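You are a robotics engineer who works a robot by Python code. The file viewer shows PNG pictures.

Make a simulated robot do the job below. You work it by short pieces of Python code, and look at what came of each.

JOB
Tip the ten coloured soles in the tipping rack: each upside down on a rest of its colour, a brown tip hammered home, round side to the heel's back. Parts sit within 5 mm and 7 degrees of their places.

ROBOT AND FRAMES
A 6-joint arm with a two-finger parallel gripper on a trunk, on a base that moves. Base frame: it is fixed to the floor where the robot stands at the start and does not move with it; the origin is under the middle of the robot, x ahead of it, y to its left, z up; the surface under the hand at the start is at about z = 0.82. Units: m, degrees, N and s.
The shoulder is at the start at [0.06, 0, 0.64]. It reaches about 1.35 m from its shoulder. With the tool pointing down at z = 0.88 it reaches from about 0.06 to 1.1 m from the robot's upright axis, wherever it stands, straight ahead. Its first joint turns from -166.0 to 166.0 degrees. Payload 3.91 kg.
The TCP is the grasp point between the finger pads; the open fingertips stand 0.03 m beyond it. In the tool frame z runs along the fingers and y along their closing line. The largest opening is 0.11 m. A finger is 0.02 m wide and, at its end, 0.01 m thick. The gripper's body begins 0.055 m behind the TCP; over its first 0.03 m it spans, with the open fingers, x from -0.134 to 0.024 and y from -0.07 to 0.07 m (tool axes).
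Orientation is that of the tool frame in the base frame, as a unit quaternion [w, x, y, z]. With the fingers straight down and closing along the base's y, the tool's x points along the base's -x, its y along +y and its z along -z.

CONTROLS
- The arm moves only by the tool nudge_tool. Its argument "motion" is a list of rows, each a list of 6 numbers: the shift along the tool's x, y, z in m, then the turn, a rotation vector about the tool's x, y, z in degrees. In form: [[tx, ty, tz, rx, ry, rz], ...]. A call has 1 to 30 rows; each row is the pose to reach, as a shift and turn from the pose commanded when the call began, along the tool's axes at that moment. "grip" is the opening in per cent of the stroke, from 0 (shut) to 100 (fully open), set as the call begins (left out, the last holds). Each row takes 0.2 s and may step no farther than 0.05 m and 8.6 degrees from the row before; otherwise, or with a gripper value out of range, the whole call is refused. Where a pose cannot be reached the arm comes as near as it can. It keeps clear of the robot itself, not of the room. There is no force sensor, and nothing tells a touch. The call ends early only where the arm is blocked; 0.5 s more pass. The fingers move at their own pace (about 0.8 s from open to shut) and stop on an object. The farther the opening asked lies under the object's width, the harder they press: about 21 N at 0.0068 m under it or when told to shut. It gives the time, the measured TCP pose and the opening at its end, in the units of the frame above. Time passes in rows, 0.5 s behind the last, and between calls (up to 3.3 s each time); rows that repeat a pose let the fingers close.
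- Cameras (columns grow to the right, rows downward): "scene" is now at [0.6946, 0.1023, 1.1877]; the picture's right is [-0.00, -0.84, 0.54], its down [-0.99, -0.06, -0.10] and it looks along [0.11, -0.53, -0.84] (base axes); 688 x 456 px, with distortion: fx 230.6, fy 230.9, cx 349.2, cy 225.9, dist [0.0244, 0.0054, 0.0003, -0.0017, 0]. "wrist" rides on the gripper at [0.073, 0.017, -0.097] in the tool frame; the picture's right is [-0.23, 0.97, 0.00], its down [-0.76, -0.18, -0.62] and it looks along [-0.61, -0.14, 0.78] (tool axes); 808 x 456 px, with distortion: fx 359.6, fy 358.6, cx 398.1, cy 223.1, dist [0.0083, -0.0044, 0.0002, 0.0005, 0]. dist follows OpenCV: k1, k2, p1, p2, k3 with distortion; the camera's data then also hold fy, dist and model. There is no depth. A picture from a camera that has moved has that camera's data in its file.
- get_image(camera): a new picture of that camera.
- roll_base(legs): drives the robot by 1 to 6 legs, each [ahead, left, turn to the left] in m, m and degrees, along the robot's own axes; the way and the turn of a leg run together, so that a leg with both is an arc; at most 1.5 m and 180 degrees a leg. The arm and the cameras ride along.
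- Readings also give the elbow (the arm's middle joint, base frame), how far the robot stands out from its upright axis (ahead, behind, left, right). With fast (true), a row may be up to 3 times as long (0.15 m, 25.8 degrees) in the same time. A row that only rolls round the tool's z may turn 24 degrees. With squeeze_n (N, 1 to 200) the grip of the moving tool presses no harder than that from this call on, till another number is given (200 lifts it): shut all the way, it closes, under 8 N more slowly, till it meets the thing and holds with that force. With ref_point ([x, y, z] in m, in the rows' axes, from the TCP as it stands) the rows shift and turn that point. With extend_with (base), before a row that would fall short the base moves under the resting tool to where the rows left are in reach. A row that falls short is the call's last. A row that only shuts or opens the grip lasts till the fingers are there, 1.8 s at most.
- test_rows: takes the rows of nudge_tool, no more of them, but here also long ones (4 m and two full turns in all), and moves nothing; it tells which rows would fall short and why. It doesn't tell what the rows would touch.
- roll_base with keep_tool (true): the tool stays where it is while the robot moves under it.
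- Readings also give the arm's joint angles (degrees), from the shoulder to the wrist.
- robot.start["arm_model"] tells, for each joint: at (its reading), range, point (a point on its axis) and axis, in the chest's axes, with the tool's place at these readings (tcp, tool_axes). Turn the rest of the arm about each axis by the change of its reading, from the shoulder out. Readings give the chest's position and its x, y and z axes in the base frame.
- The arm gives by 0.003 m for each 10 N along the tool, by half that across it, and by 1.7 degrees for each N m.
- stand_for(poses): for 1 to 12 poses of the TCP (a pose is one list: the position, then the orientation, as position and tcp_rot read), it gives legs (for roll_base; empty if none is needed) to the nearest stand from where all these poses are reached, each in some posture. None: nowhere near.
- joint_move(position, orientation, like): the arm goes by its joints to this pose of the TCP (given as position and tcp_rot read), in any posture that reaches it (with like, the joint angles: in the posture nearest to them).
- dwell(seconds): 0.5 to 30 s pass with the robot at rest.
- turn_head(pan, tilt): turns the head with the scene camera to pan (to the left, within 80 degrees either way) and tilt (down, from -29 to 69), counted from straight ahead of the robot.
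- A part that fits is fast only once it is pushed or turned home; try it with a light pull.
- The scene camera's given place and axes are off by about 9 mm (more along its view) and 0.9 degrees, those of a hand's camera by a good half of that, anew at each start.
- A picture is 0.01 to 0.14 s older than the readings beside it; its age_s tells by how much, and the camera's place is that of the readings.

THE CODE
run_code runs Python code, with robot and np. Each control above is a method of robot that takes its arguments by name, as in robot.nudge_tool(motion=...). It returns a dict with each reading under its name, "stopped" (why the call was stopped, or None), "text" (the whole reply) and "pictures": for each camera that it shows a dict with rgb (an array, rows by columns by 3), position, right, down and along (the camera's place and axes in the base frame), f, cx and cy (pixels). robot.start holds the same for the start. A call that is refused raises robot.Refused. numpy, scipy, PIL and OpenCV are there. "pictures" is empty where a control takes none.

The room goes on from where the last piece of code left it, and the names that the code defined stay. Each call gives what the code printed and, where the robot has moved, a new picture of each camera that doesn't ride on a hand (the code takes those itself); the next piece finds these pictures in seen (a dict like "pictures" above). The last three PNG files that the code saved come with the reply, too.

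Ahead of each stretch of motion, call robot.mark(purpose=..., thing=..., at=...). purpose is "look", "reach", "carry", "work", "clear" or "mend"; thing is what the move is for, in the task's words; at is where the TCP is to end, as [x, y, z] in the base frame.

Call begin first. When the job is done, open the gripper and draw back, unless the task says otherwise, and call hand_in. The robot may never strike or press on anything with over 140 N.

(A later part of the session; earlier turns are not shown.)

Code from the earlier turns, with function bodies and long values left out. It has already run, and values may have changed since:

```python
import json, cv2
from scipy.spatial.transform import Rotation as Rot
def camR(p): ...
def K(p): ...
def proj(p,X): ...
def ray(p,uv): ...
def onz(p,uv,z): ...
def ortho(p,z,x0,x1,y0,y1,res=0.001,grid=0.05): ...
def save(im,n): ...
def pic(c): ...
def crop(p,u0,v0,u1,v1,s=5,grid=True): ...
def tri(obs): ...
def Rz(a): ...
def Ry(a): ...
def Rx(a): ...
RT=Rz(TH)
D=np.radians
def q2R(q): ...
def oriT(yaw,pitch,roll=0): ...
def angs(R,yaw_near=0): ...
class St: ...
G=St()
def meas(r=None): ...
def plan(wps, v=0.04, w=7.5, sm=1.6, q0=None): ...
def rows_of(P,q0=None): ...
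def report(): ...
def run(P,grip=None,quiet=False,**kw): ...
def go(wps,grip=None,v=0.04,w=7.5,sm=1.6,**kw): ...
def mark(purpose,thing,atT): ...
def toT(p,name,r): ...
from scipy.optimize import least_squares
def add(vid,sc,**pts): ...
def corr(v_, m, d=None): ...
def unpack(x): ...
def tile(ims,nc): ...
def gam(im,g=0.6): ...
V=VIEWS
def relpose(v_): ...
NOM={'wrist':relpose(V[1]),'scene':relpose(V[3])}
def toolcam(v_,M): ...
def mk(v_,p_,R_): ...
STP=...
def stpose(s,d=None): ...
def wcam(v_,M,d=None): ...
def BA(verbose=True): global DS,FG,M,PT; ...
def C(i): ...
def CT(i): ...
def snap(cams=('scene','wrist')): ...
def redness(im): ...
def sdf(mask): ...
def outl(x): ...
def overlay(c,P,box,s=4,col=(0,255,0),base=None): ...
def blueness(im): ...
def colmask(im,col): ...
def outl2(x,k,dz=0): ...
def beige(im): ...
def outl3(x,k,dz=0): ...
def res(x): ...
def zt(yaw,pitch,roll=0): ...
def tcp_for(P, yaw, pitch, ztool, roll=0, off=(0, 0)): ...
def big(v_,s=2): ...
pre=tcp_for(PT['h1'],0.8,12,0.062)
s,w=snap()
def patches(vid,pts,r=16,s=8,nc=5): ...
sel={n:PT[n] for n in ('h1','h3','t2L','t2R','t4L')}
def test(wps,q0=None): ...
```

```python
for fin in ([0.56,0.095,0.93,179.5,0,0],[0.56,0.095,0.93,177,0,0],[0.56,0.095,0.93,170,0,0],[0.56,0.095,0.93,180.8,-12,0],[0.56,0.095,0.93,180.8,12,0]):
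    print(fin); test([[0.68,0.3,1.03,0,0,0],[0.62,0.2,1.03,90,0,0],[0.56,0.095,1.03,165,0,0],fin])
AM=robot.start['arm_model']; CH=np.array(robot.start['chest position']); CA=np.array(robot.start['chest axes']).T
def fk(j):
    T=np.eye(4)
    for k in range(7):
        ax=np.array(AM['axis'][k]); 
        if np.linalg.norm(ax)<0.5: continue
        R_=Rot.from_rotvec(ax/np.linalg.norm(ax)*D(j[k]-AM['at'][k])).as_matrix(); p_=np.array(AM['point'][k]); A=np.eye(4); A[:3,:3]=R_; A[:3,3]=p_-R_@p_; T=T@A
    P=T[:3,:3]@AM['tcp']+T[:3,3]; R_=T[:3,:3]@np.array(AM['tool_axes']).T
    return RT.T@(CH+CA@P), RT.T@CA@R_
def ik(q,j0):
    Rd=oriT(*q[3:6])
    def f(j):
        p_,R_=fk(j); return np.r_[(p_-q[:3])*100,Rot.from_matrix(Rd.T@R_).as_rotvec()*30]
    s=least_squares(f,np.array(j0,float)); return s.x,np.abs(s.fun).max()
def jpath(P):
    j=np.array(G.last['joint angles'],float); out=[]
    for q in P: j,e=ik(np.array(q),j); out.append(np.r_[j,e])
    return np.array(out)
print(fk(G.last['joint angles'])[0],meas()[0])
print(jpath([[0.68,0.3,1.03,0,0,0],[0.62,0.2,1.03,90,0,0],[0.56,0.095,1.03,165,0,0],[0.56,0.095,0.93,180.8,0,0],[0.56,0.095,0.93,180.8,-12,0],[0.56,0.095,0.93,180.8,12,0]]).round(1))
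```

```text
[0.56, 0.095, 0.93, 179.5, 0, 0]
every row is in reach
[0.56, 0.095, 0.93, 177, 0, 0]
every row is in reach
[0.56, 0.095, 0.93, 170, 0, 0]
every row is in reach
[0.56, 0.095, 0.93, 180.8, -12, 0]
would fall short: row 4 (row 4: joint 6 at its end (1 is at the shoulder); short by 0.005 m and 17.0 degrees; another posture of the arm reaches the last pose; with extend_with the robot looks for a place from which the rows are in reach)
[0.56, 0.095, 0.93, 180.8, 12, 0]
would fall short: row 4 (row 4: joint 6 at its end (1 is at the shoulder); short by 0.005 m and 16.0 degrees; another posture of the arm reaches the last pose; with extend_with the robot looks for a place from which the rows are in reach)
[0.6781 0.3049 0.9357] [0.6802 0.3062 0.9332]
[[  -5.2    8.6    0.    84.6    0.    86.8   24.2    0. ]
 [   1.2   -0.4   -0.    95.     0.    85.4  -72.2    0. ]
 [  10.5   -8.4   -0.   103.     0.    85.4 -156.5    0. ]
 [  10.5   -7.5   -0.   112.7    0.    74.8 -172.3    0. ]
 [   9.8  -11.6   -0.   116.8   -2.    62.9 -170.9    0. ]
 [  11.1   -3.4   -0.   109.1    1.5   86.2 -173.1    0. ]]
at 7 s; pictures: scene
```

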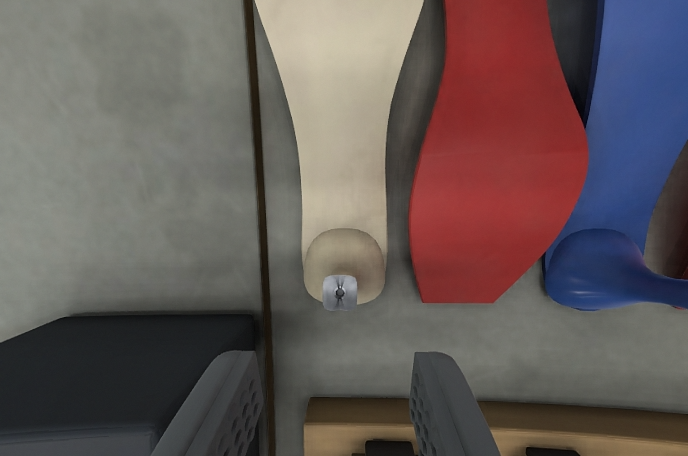

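```python
def rel(dx,dy,dz):
    q=G.q.copy(); q[:3]+=oriT(*q[3:6])@np.array([dx,dy,dz]); return q
def close(w=0,**kw): return run([G.q.copy()],grip=w,**kw)
g=rel(-0.0018,0.0006,0.051)
mark('reach','beige sole',g)
go([g],v=0.025)
close()
s0,w0=snap()
mark('carry','beige sole',[0.56,0.095,0.93])
go([G.q+[-0.006,0,0.06,0,0,0]],v=0.025)
s,w=snap(); print(s['id'],w['id'])
save(tile([s0['rgb'],s['rgb']],2),'a.png'); save(tile([w0['rgb'],w['rgb']],2),'b.png')
```

```text
t 8.5 at [0.6922 0.306  0.8836] [ 0.6 12.1 -0. ] err mm [-2.9 -0.5  0.5] deg [-0.2  0.1 -0. ] grip 0.0402 j [-6.8, 7.4, 0.0, 101.5, -5.7, 60.1, 27.6] stop None
t 9.0 at [0.692  0.3064 0.8834] [ 0.6 12.  -0. ] err mm [-3.1 -0.1  0.3] deg [-0.2 -0.  -0. ] grip 0.0132 j [-6.8, 7.4, 0.0, 101.5, -5.7, 60.1, 27.6] stop None
t 10.4 at [0.688  0.3059 0.9449] [ 0.6 11.9  0.2] err mm [-1.1 -0.7  1.8] deg [-0.2 -0.1  0.2] grip 0.0131 j [-7.0, 5.9, 0.0, 97.0, -5.4, 66.3, 27.1] stop None
11 12
at 10 s; pictures: scene, a.png, b.png
```

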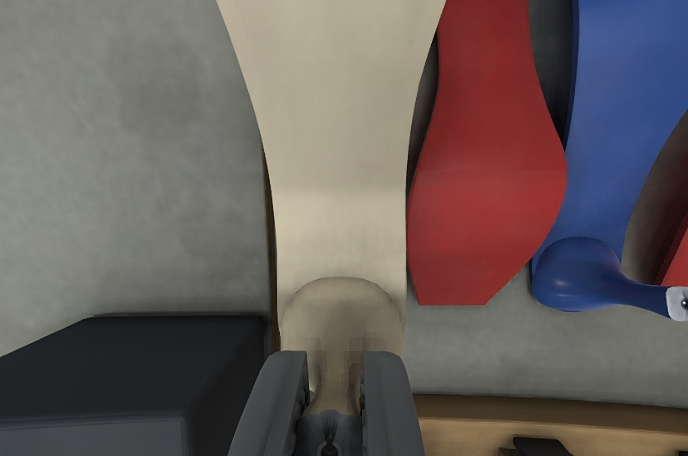

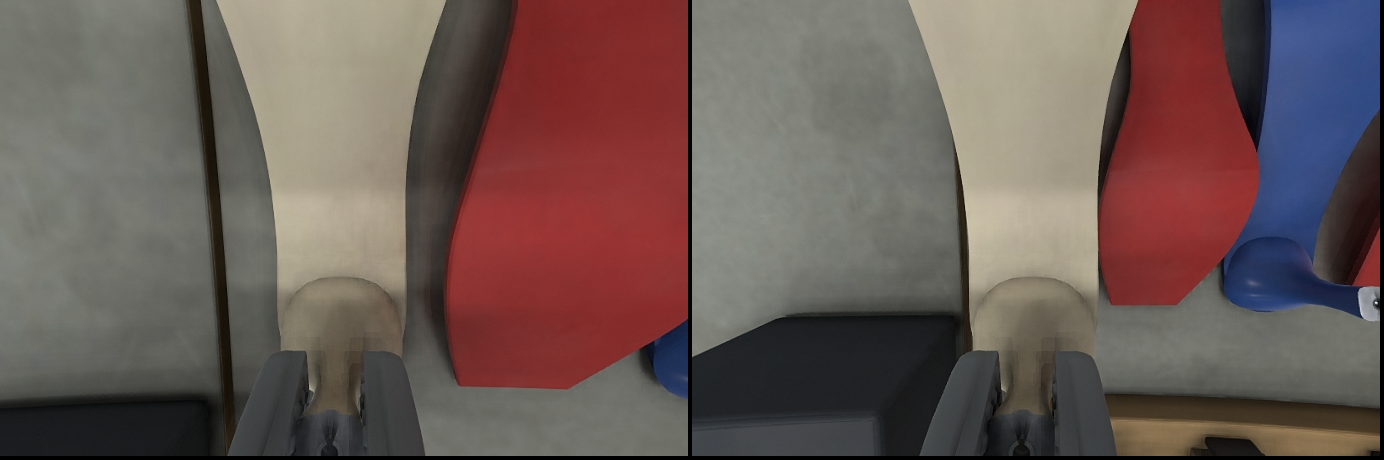

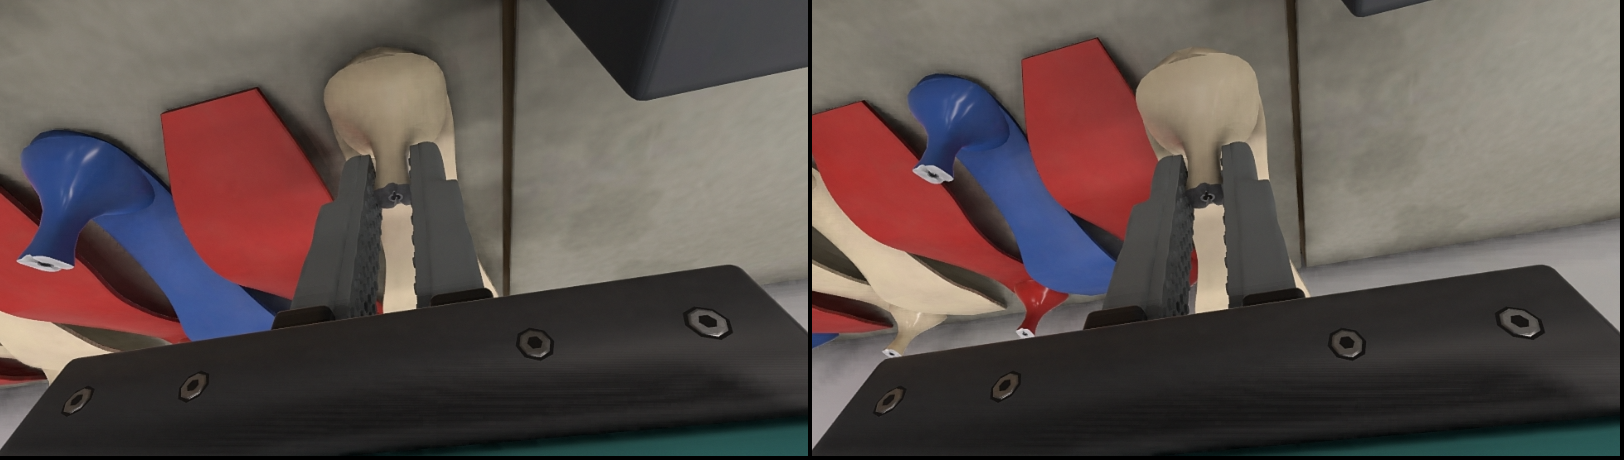

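```python
save(gam(tile([crop(V[5],340,210,510,290,8),crop(V[3],430,135,600,235,8)],1),0.7),'a.png')
save(gam(tile([crop(V[1],100,45,300,135,7),crop(V[2],140,80,340,190,7)],1),0.7),'b.png')
print('back of sole',onz(C(7),[(345,304)],0.823),onz(C(8),[(388,27.5)],0.822),onz(C(5),[(273,156.5),(402,155)],0.823))
```

```text
back of sole [[0.6684 0.3055 0.823 ]] [[0.6669 0.3099 0.822 ]] [[0.667  0.3062 0.823 ]
 [0.6682 0.1598 0.823 ]]
at 10 s; pictures: a.png, b.png
```

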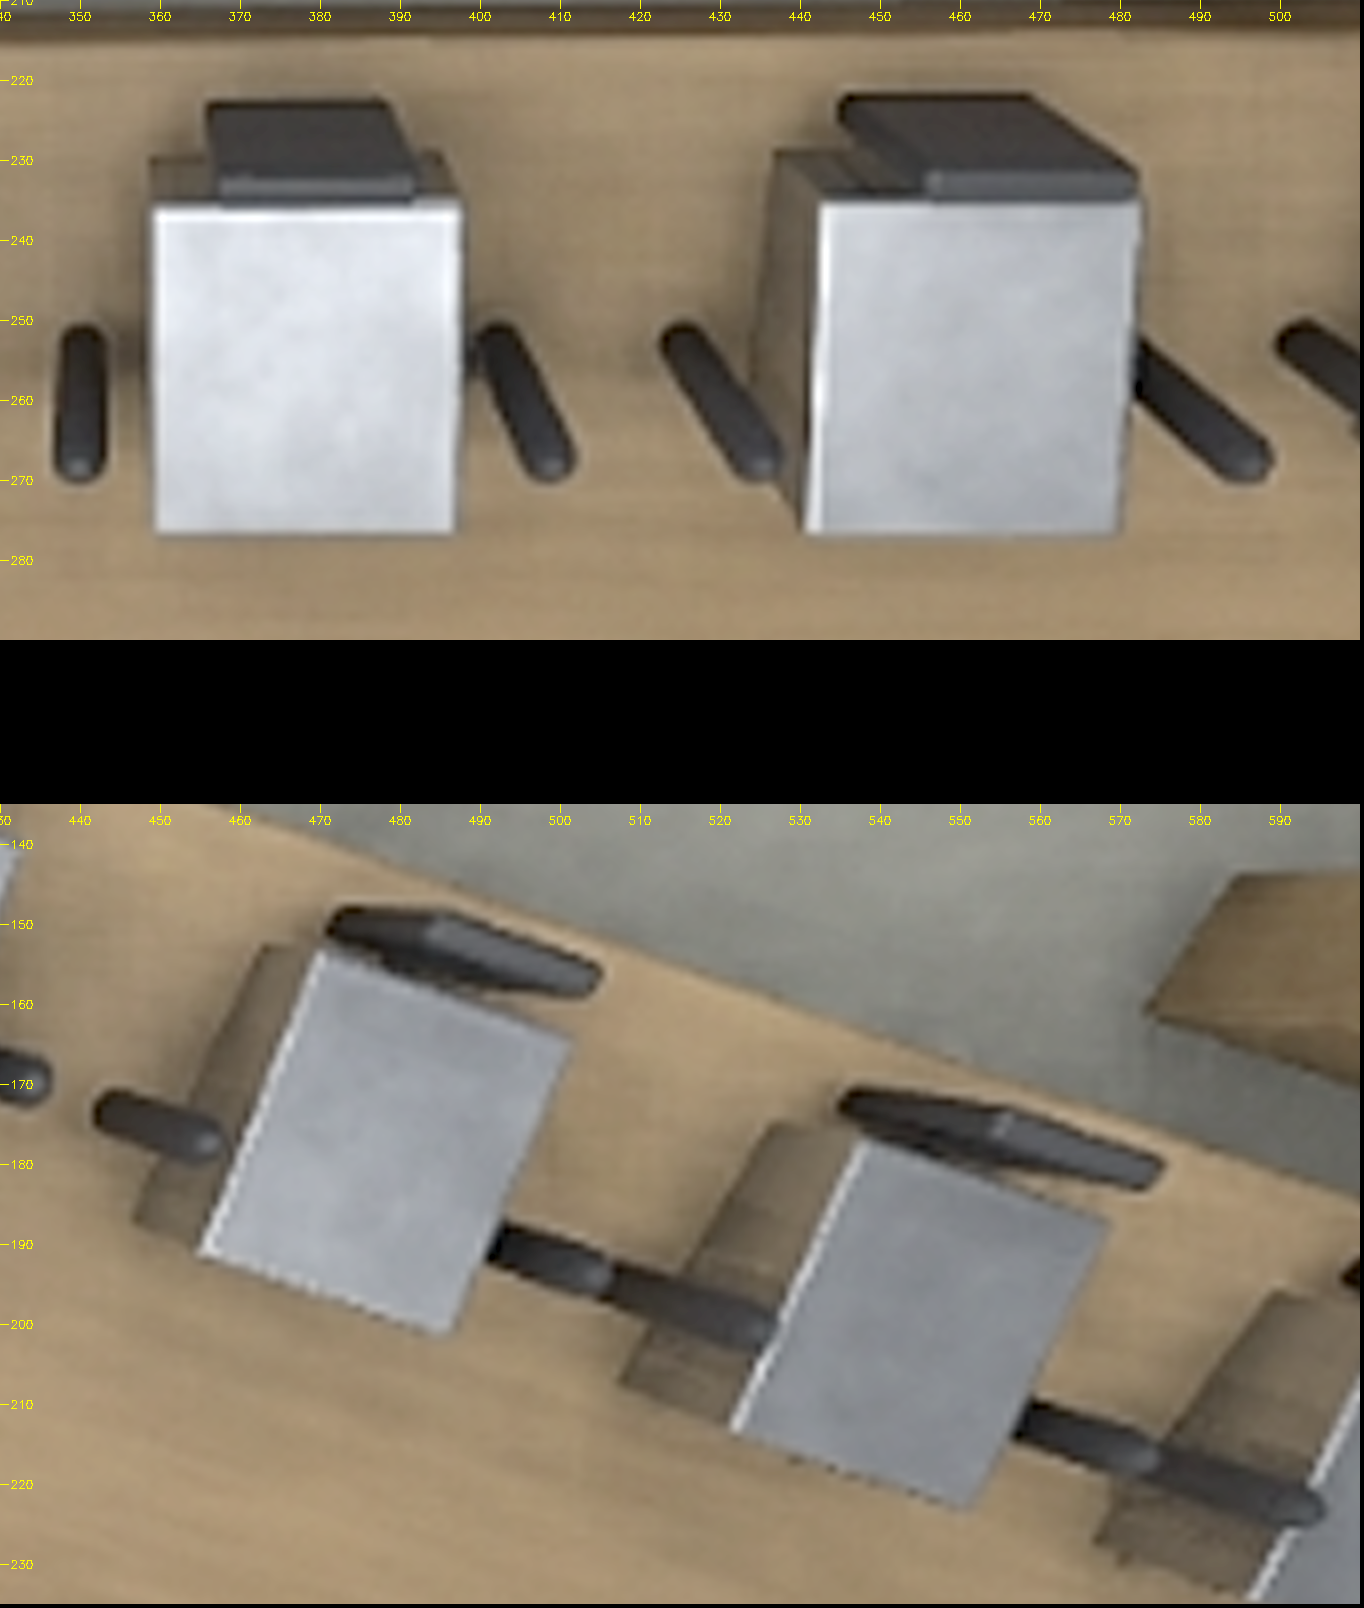

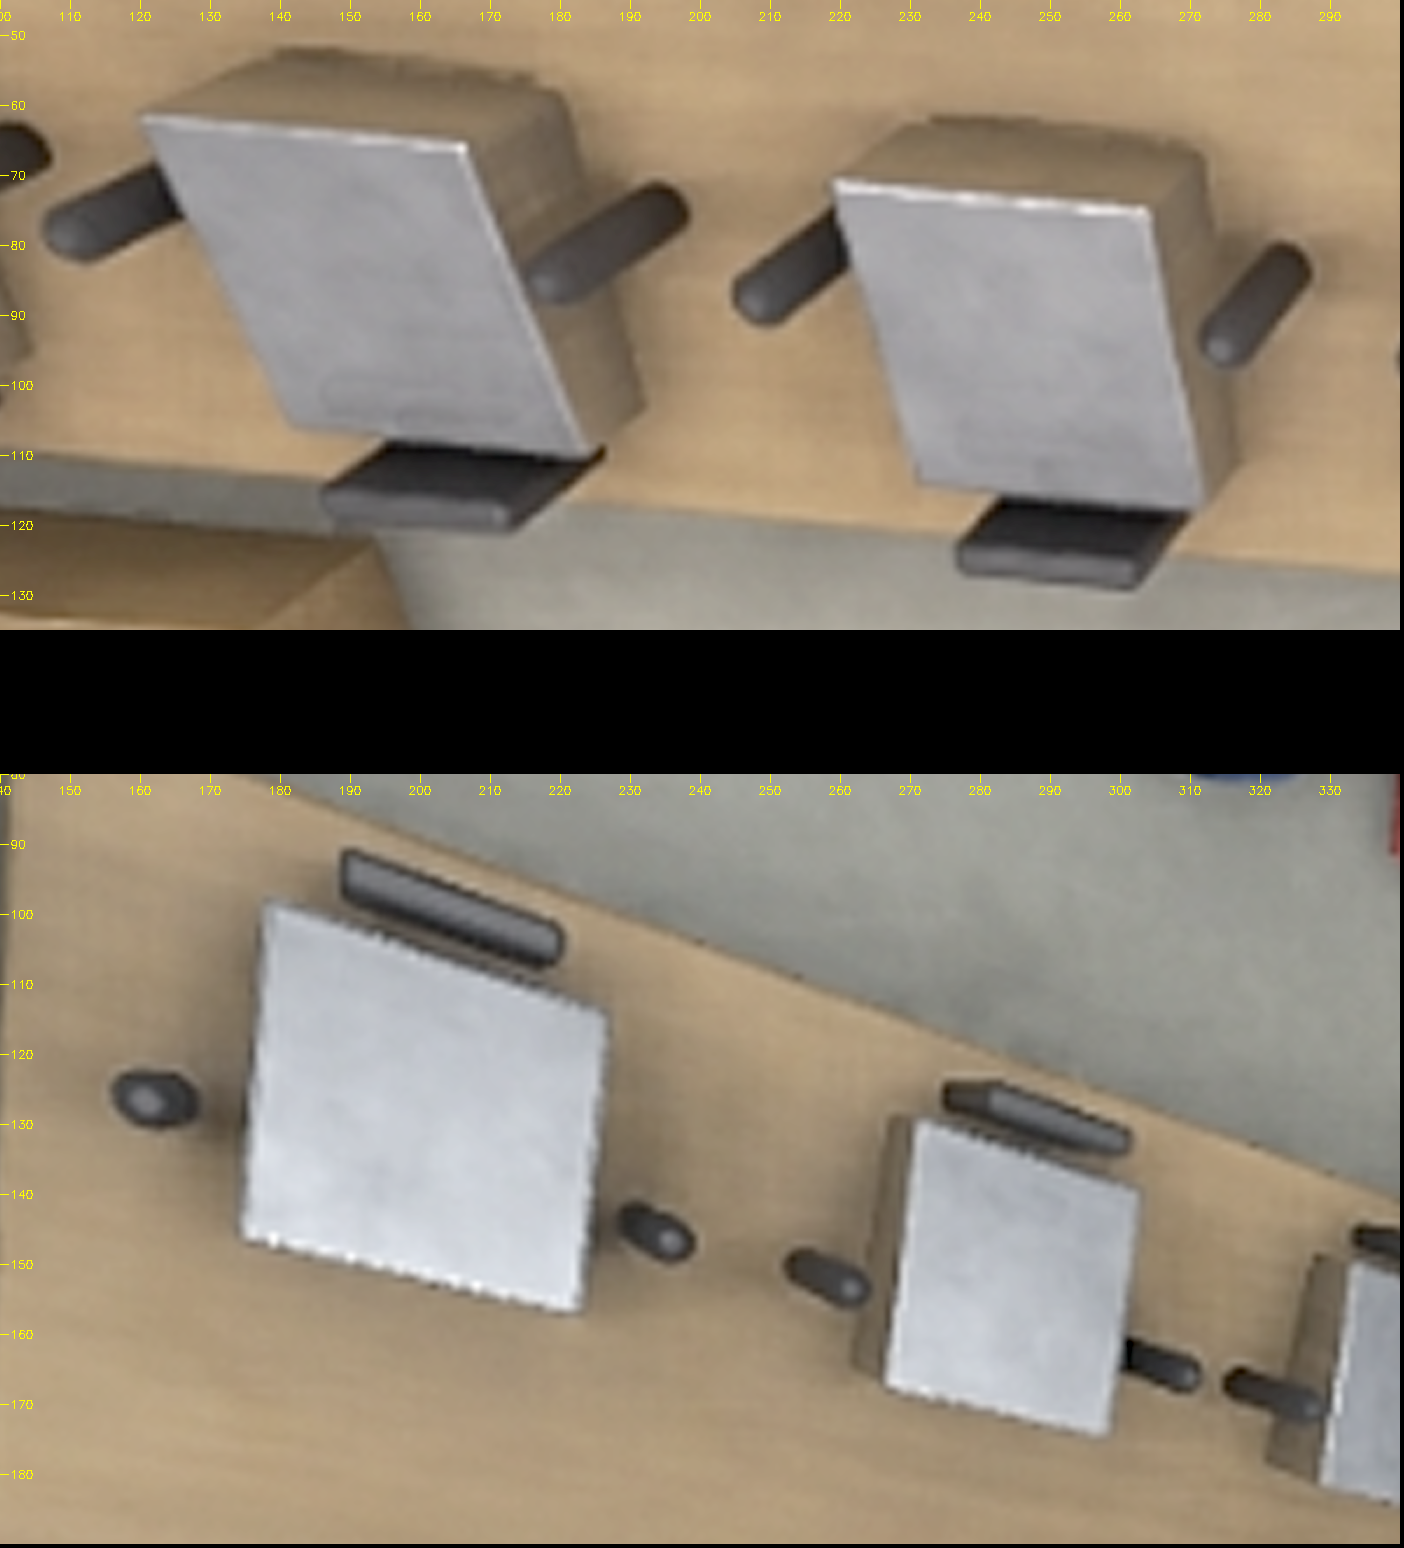

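```python
add(5,1,p2L=(350,267),p2R=(408.7,267.2),p3L=(434.7,267.3),p3R=(495.8,267.2),s2=(379.7,233.8),s3=(469,233.2),a2FL=(359,236),a2FR=(398,235),a3FL=(442.4,235.2),a3FR=(482.7,234.7))
add(3,1,p2L=(455,177.3),p2R=(504,193.6),p3L=(523.8,200.3),p3R=(572,216.5),s2=(494.3,154),s3=(565,178.2))
add(1,1,p2L=(275,94),p2R=(208.8,87.7),p3L=(179.2,85),p3R=(111,78.5),s2=(250,126.3),s3=(160,118.6))
add(2,1,p2L=(261.6,153.3),p2R=(309.2,165.7),p3L=(327,170.2),s2=(291.3,129.3))
BA(False)
for n in sorted(PT):
    if n[0] in 'ps' or n[:2] in('a2','a3'): print(n,PT[n])
ht=tri([(CT(11),(329.5,451)),(CT(12),(394.8,196.5))]); print('heel top in tool',ht)
save(gam(tile([crop(V[11],270,340,400,456,6),crop(V[12],310,35,480,220,5)],2),0.7),'a.png')
```

```text
rms 1.034810708932472 finger [-0.4319  0.9119  0.8365]
scene [ 6.1839  8.5891 12.0209] [ 0.2384 -0.6894  0.0608]
wrist [ 0.8844 -1.5821  6.8772] [ 0.2133  0.0386 -0.2755]
0 [ 0.05  0.36 -0.6 ] [0.02 0.07 0.07]
1 [ 0.47 -0.02  0.35] [ 0.13 -0.08 -0.01]
2 [-0.54 -0.34  0.19] [-0.04  0.02 -0.03]
a2FL [0.5842 0.2087 0.8594]
a2FR [0.5849 0.1652 0.8588]
a2NL [0.5379 0.2076 0.8682]
a2NR [0.5389 0.1654 0.8695]
a3FL [0.5855 0.1172 0.8605]
a3FR [0.5864 0.0742 0.8602]
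a3NL [0.5394 0.116  0.8691]
a3NR [0.5402 0.0738 0.8701]
p2L [0.5534 0.2181 0.8741]
p2R [0.5542 0.1545 0.8751]
p3L [0.5545 0.1268 0.875 ]
p3R [0.5554 0.063  0.8758]
s2 [0.5916 0.1873 0.8715]
s3 [0.5929 0.0958 0.8722]
heel top in tool (array([-0.0005,  0.    ,  0.0144]), [array([-0.1, -0. ]), array([-0.,  0.])])
at 10 s; pictures: a.png
```

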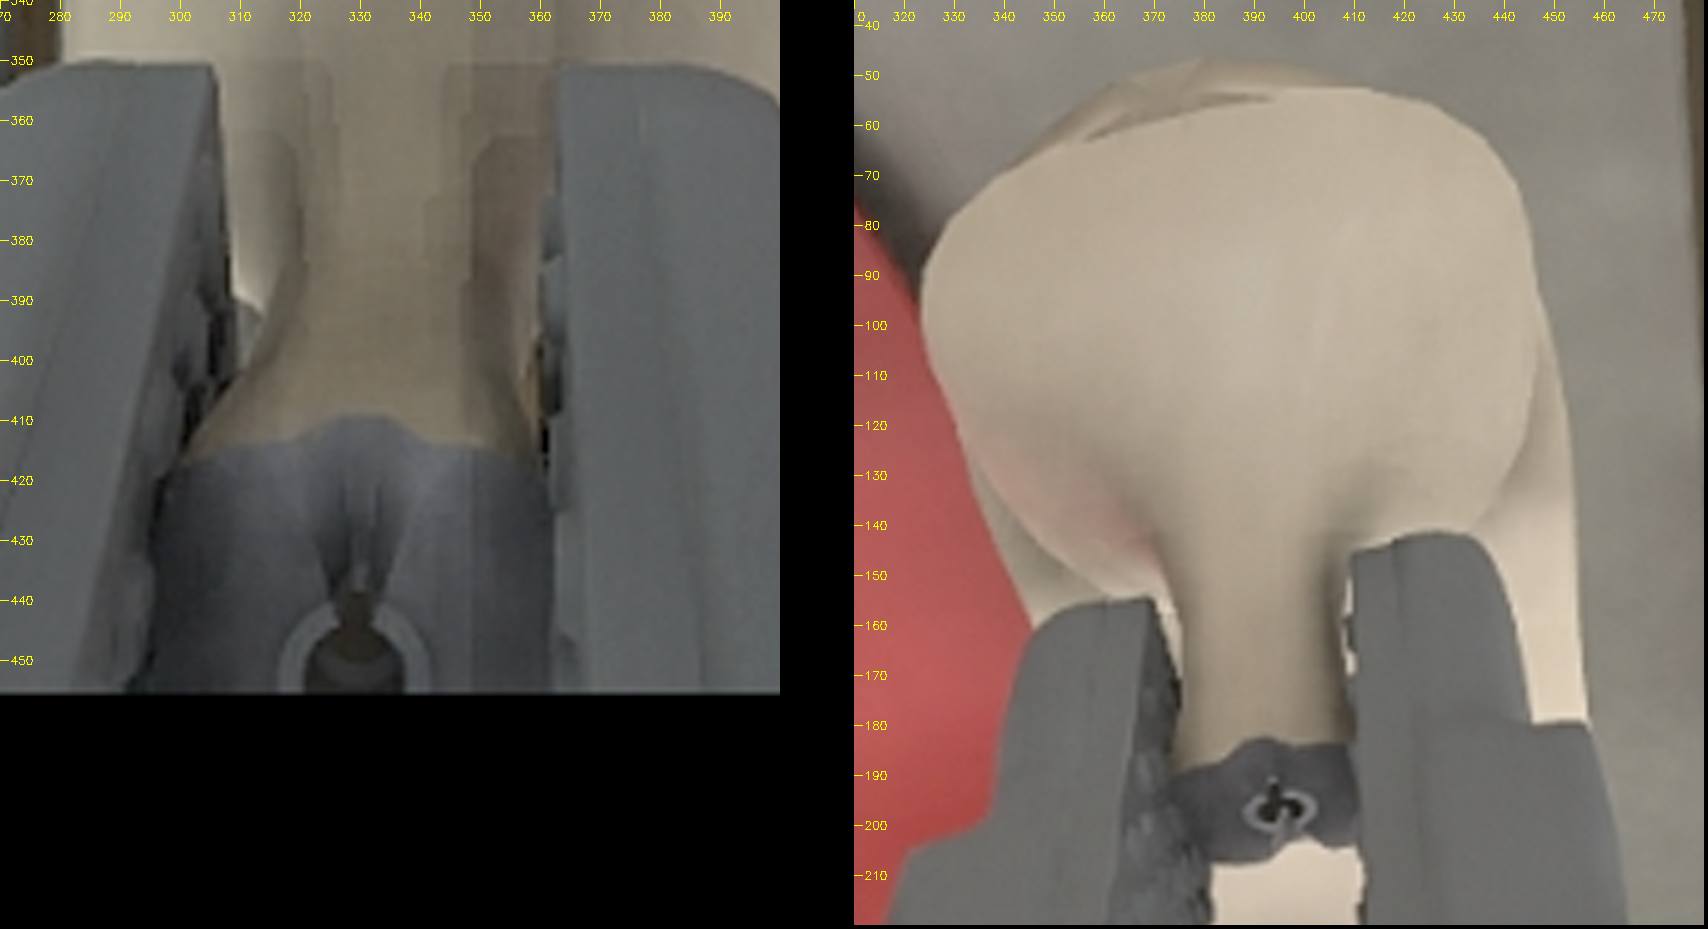

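```python
def rows_of(P,q0=None):
    q=G.q if q0 is None else q0; Ra=oriT(*q[3:6]); rows=[]; prev=np.zeros(3)
    for x in P:
        rv=Rot.from_matrix(Ra.T@oriT(*x[3:6])).as_rotvec(degrees=True); n=np.linalg.norm(rv)
        if n>90:
            alt=rv*(n-360)/n
            if np.linalg.norm(alt-prev)<np.linalg.norm(rv-prev): rv=alt
        prev=rv; rows.append([float(a) for a in np.r_[Ra.T@(x[:3]-q[:3]),rv]])
    return rows
PITCH=0.0914
def heel_on_rack(i):  # first guess of the heel top on rest i
    return np.array([0.5705+0.0013*(i-3),0.0951-PITCH*(i-3),0.914+0.0003*(i-3)])
HT=np.array([-0.0005,0,0.0144])
fin=tcp_for(heel_on_rack(7),-179.2,24,HT[2],off=HT[:2]); print(fin)
pre=fin+[-0.002,0,0.04,0,0,0]
P=plan([[0.665,0.27,1.0,-18,17,0],[0.60,-0.08,1.01,-120,24,0],[pre[0],pre[1],0.995,-174,24,0],pre],w=8.0,sm=2.0)
print(len(P)); print(robot.test_rows(motion=rows_of(P))['text']); print(jpath(P[::4]).round(1))
mark('carry','beige sole',fin)
run(P)
s,w=snap(); print(s['id'],w['id'])
save(big(s),'a.png'); save(big(w,1.7),'b.png')
```

```text
[   0.582    -0.2704    0.9282 -179.2      24.        0.    ]
25
every row is in reach
[[ -6.9   5.8  -0.   96.9  -6.2  66.2  29.    0. ]
 [ -4.8   0.2   0.   98.4 -15.1  71.3  57.3   0. ]
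 [  2.4  -2.3   0.  101.  -20.   77.7  81.7   0. ]
 [ 11.8  -2.5  -0.  101.2 -21.8  85.7 102.5   0. ]
 [ 23.5  -0.4  -0.   99.1 -20.7  93.5 120.8   0. ]
 [ 36.6   4.   -0.   95.1 -15.9  99.  138.3   0. ]
 [ 44.5   7.8  -0.   93.9 -10.5  99.9 153.9   0. ]]
t 16.1 at [ 0.5801 -0.2712  0.9674] [-179.    24.2   -0. ] err mm [ 0.1 -0.8 -0.8] deg [ 0.2  0.2 -0. ] grip 0.0131 j [44.5, 7.4, 0.0, 94.2, -10.7, 99.7, 153.8] stop None
13 14
at 16 s; pictures: scene, a.png, b.png
```

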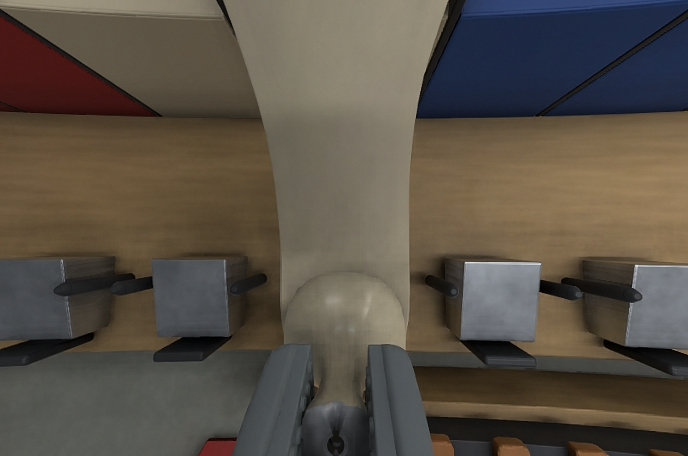

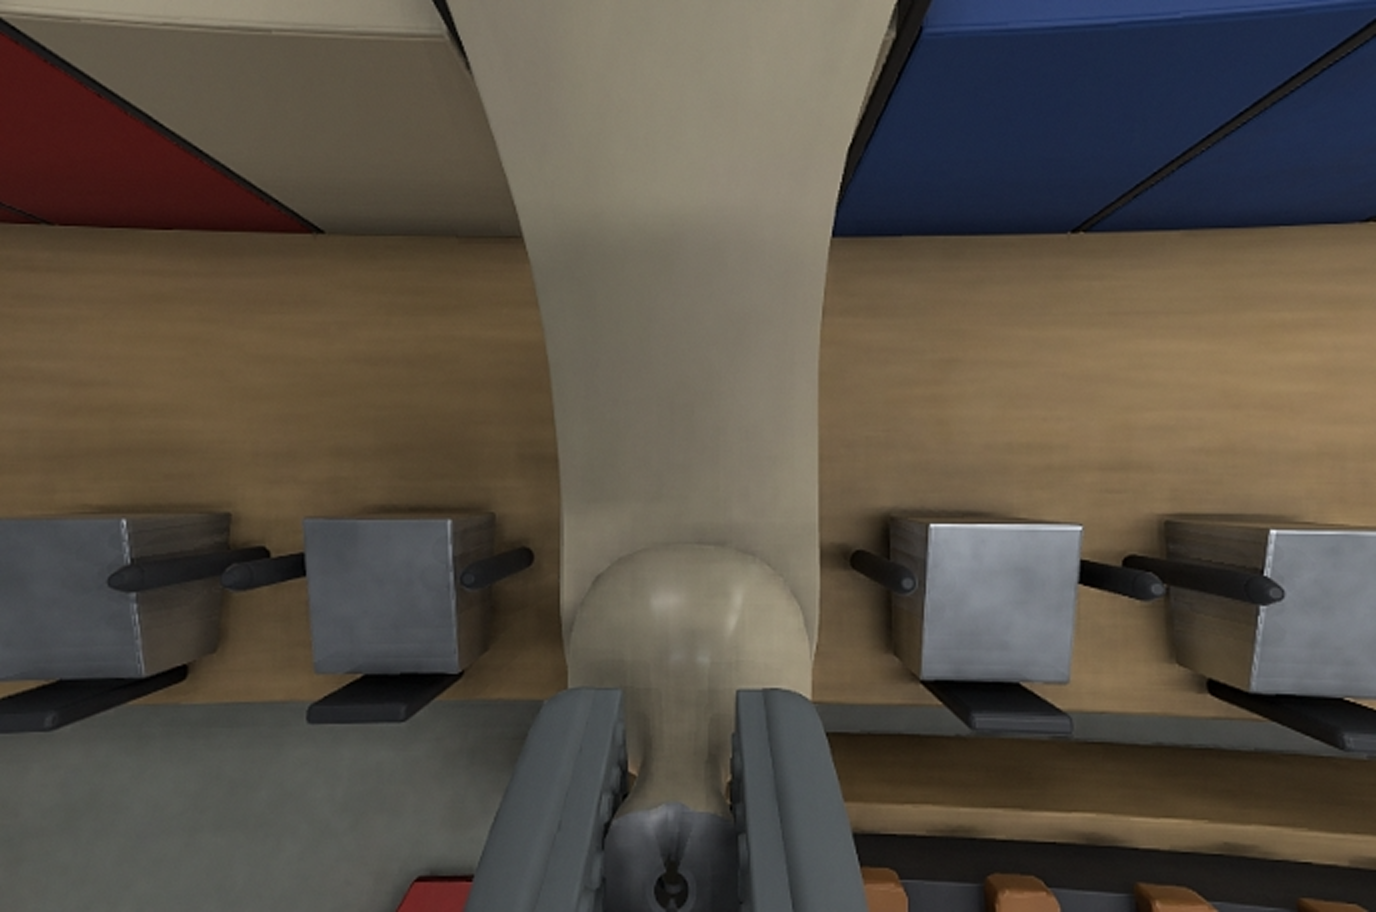

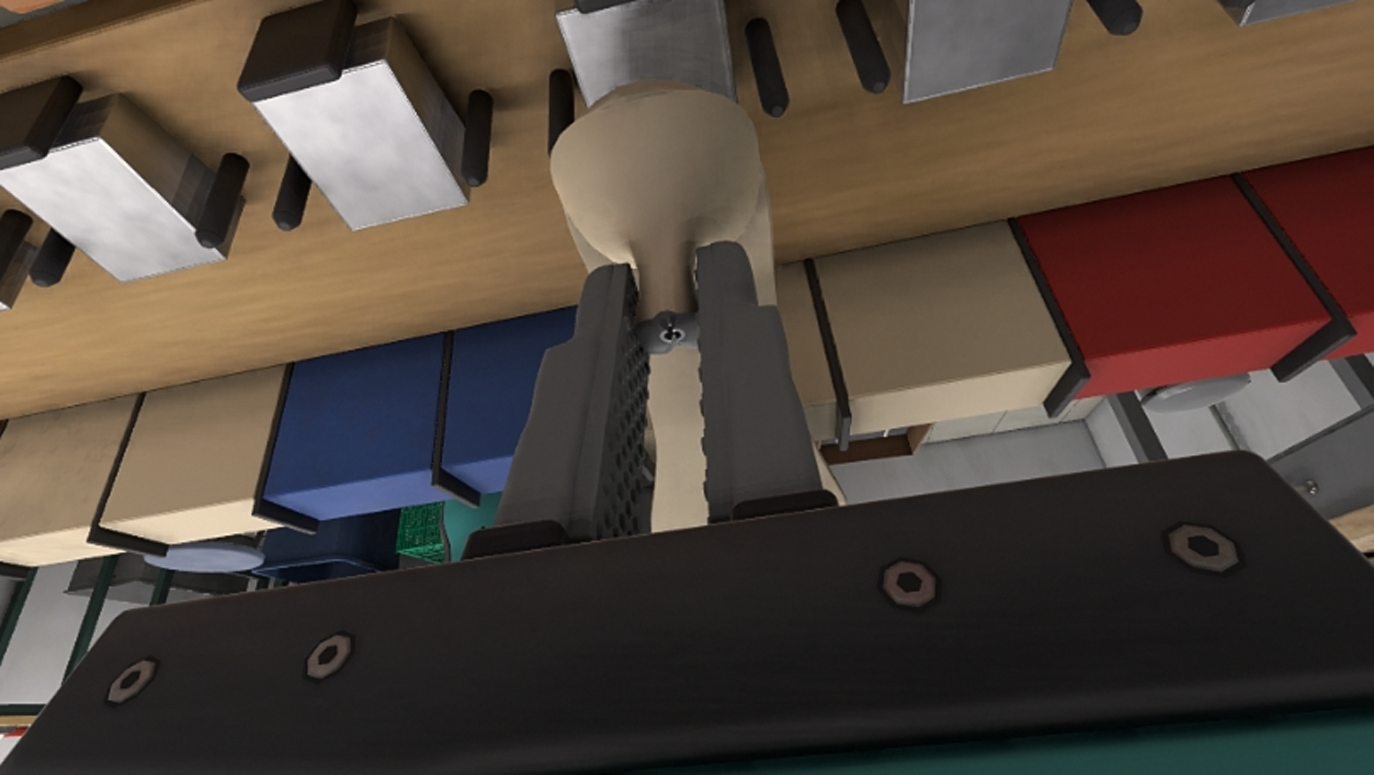

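```python
for v_ in V:
    if v_['cam']=='scene':
        p_,R_=relpose(v_); print(v_['id'],v_['head'],p_,np.degrees(Rot.from_matrix(NOM['scene'][1].T@R_).as_rotvec()).round(2))
save(gam(tile([crop(V[13],90,240,290,375,7),crop(V[13],410,240,650,380,6)],1),0.7),'a.png')
save(gam(tile([crop(V[14],0,0,350,190,4),crop(V[14],320,0,700,100,4)],1),0.8),'b.png')
save(gam(tile([crop(V[14],30,170,330,335,4.5),crop(V[14],460,90,808,275,4)],1),0.7),'c.png')
```

```text
0 [-32.6, -6.5] [-0.1215 -0.052  -0.046 ] [25.86 32.71  3.91]
2 [-32.6, 24.0] [-0.0661 -0.0546 -0.0417] [-3.8  30.2  12.21]
3 [0.0, 20.1] [-0.0733  0.0015 -0.0243] [ 0. -0.  0.]
5 [0.0, 20.1] [-0.0736  0.0002 -0.0249] [ 0.06 -0.06 -0.02]
7 [0.0, 20.1] [-0.0734  0.0001 -0.0249] [-0.02 -0.04  0.02]
9 [0.0, 20.1] [-0.0741  0.0006 -0.0254] [ 0.   -0.12  0.  ]
11 [0.0, 20.1] [-0.0727  0.0016 -0.0242] [-0.09  0.09  0.04]
13 [0.0, 20.1] [-0.0736 -0.0008 -0.0238] [-0.09 -0.14  0.06]
at 16 s; pictures: a.png, b.png, c.png
```

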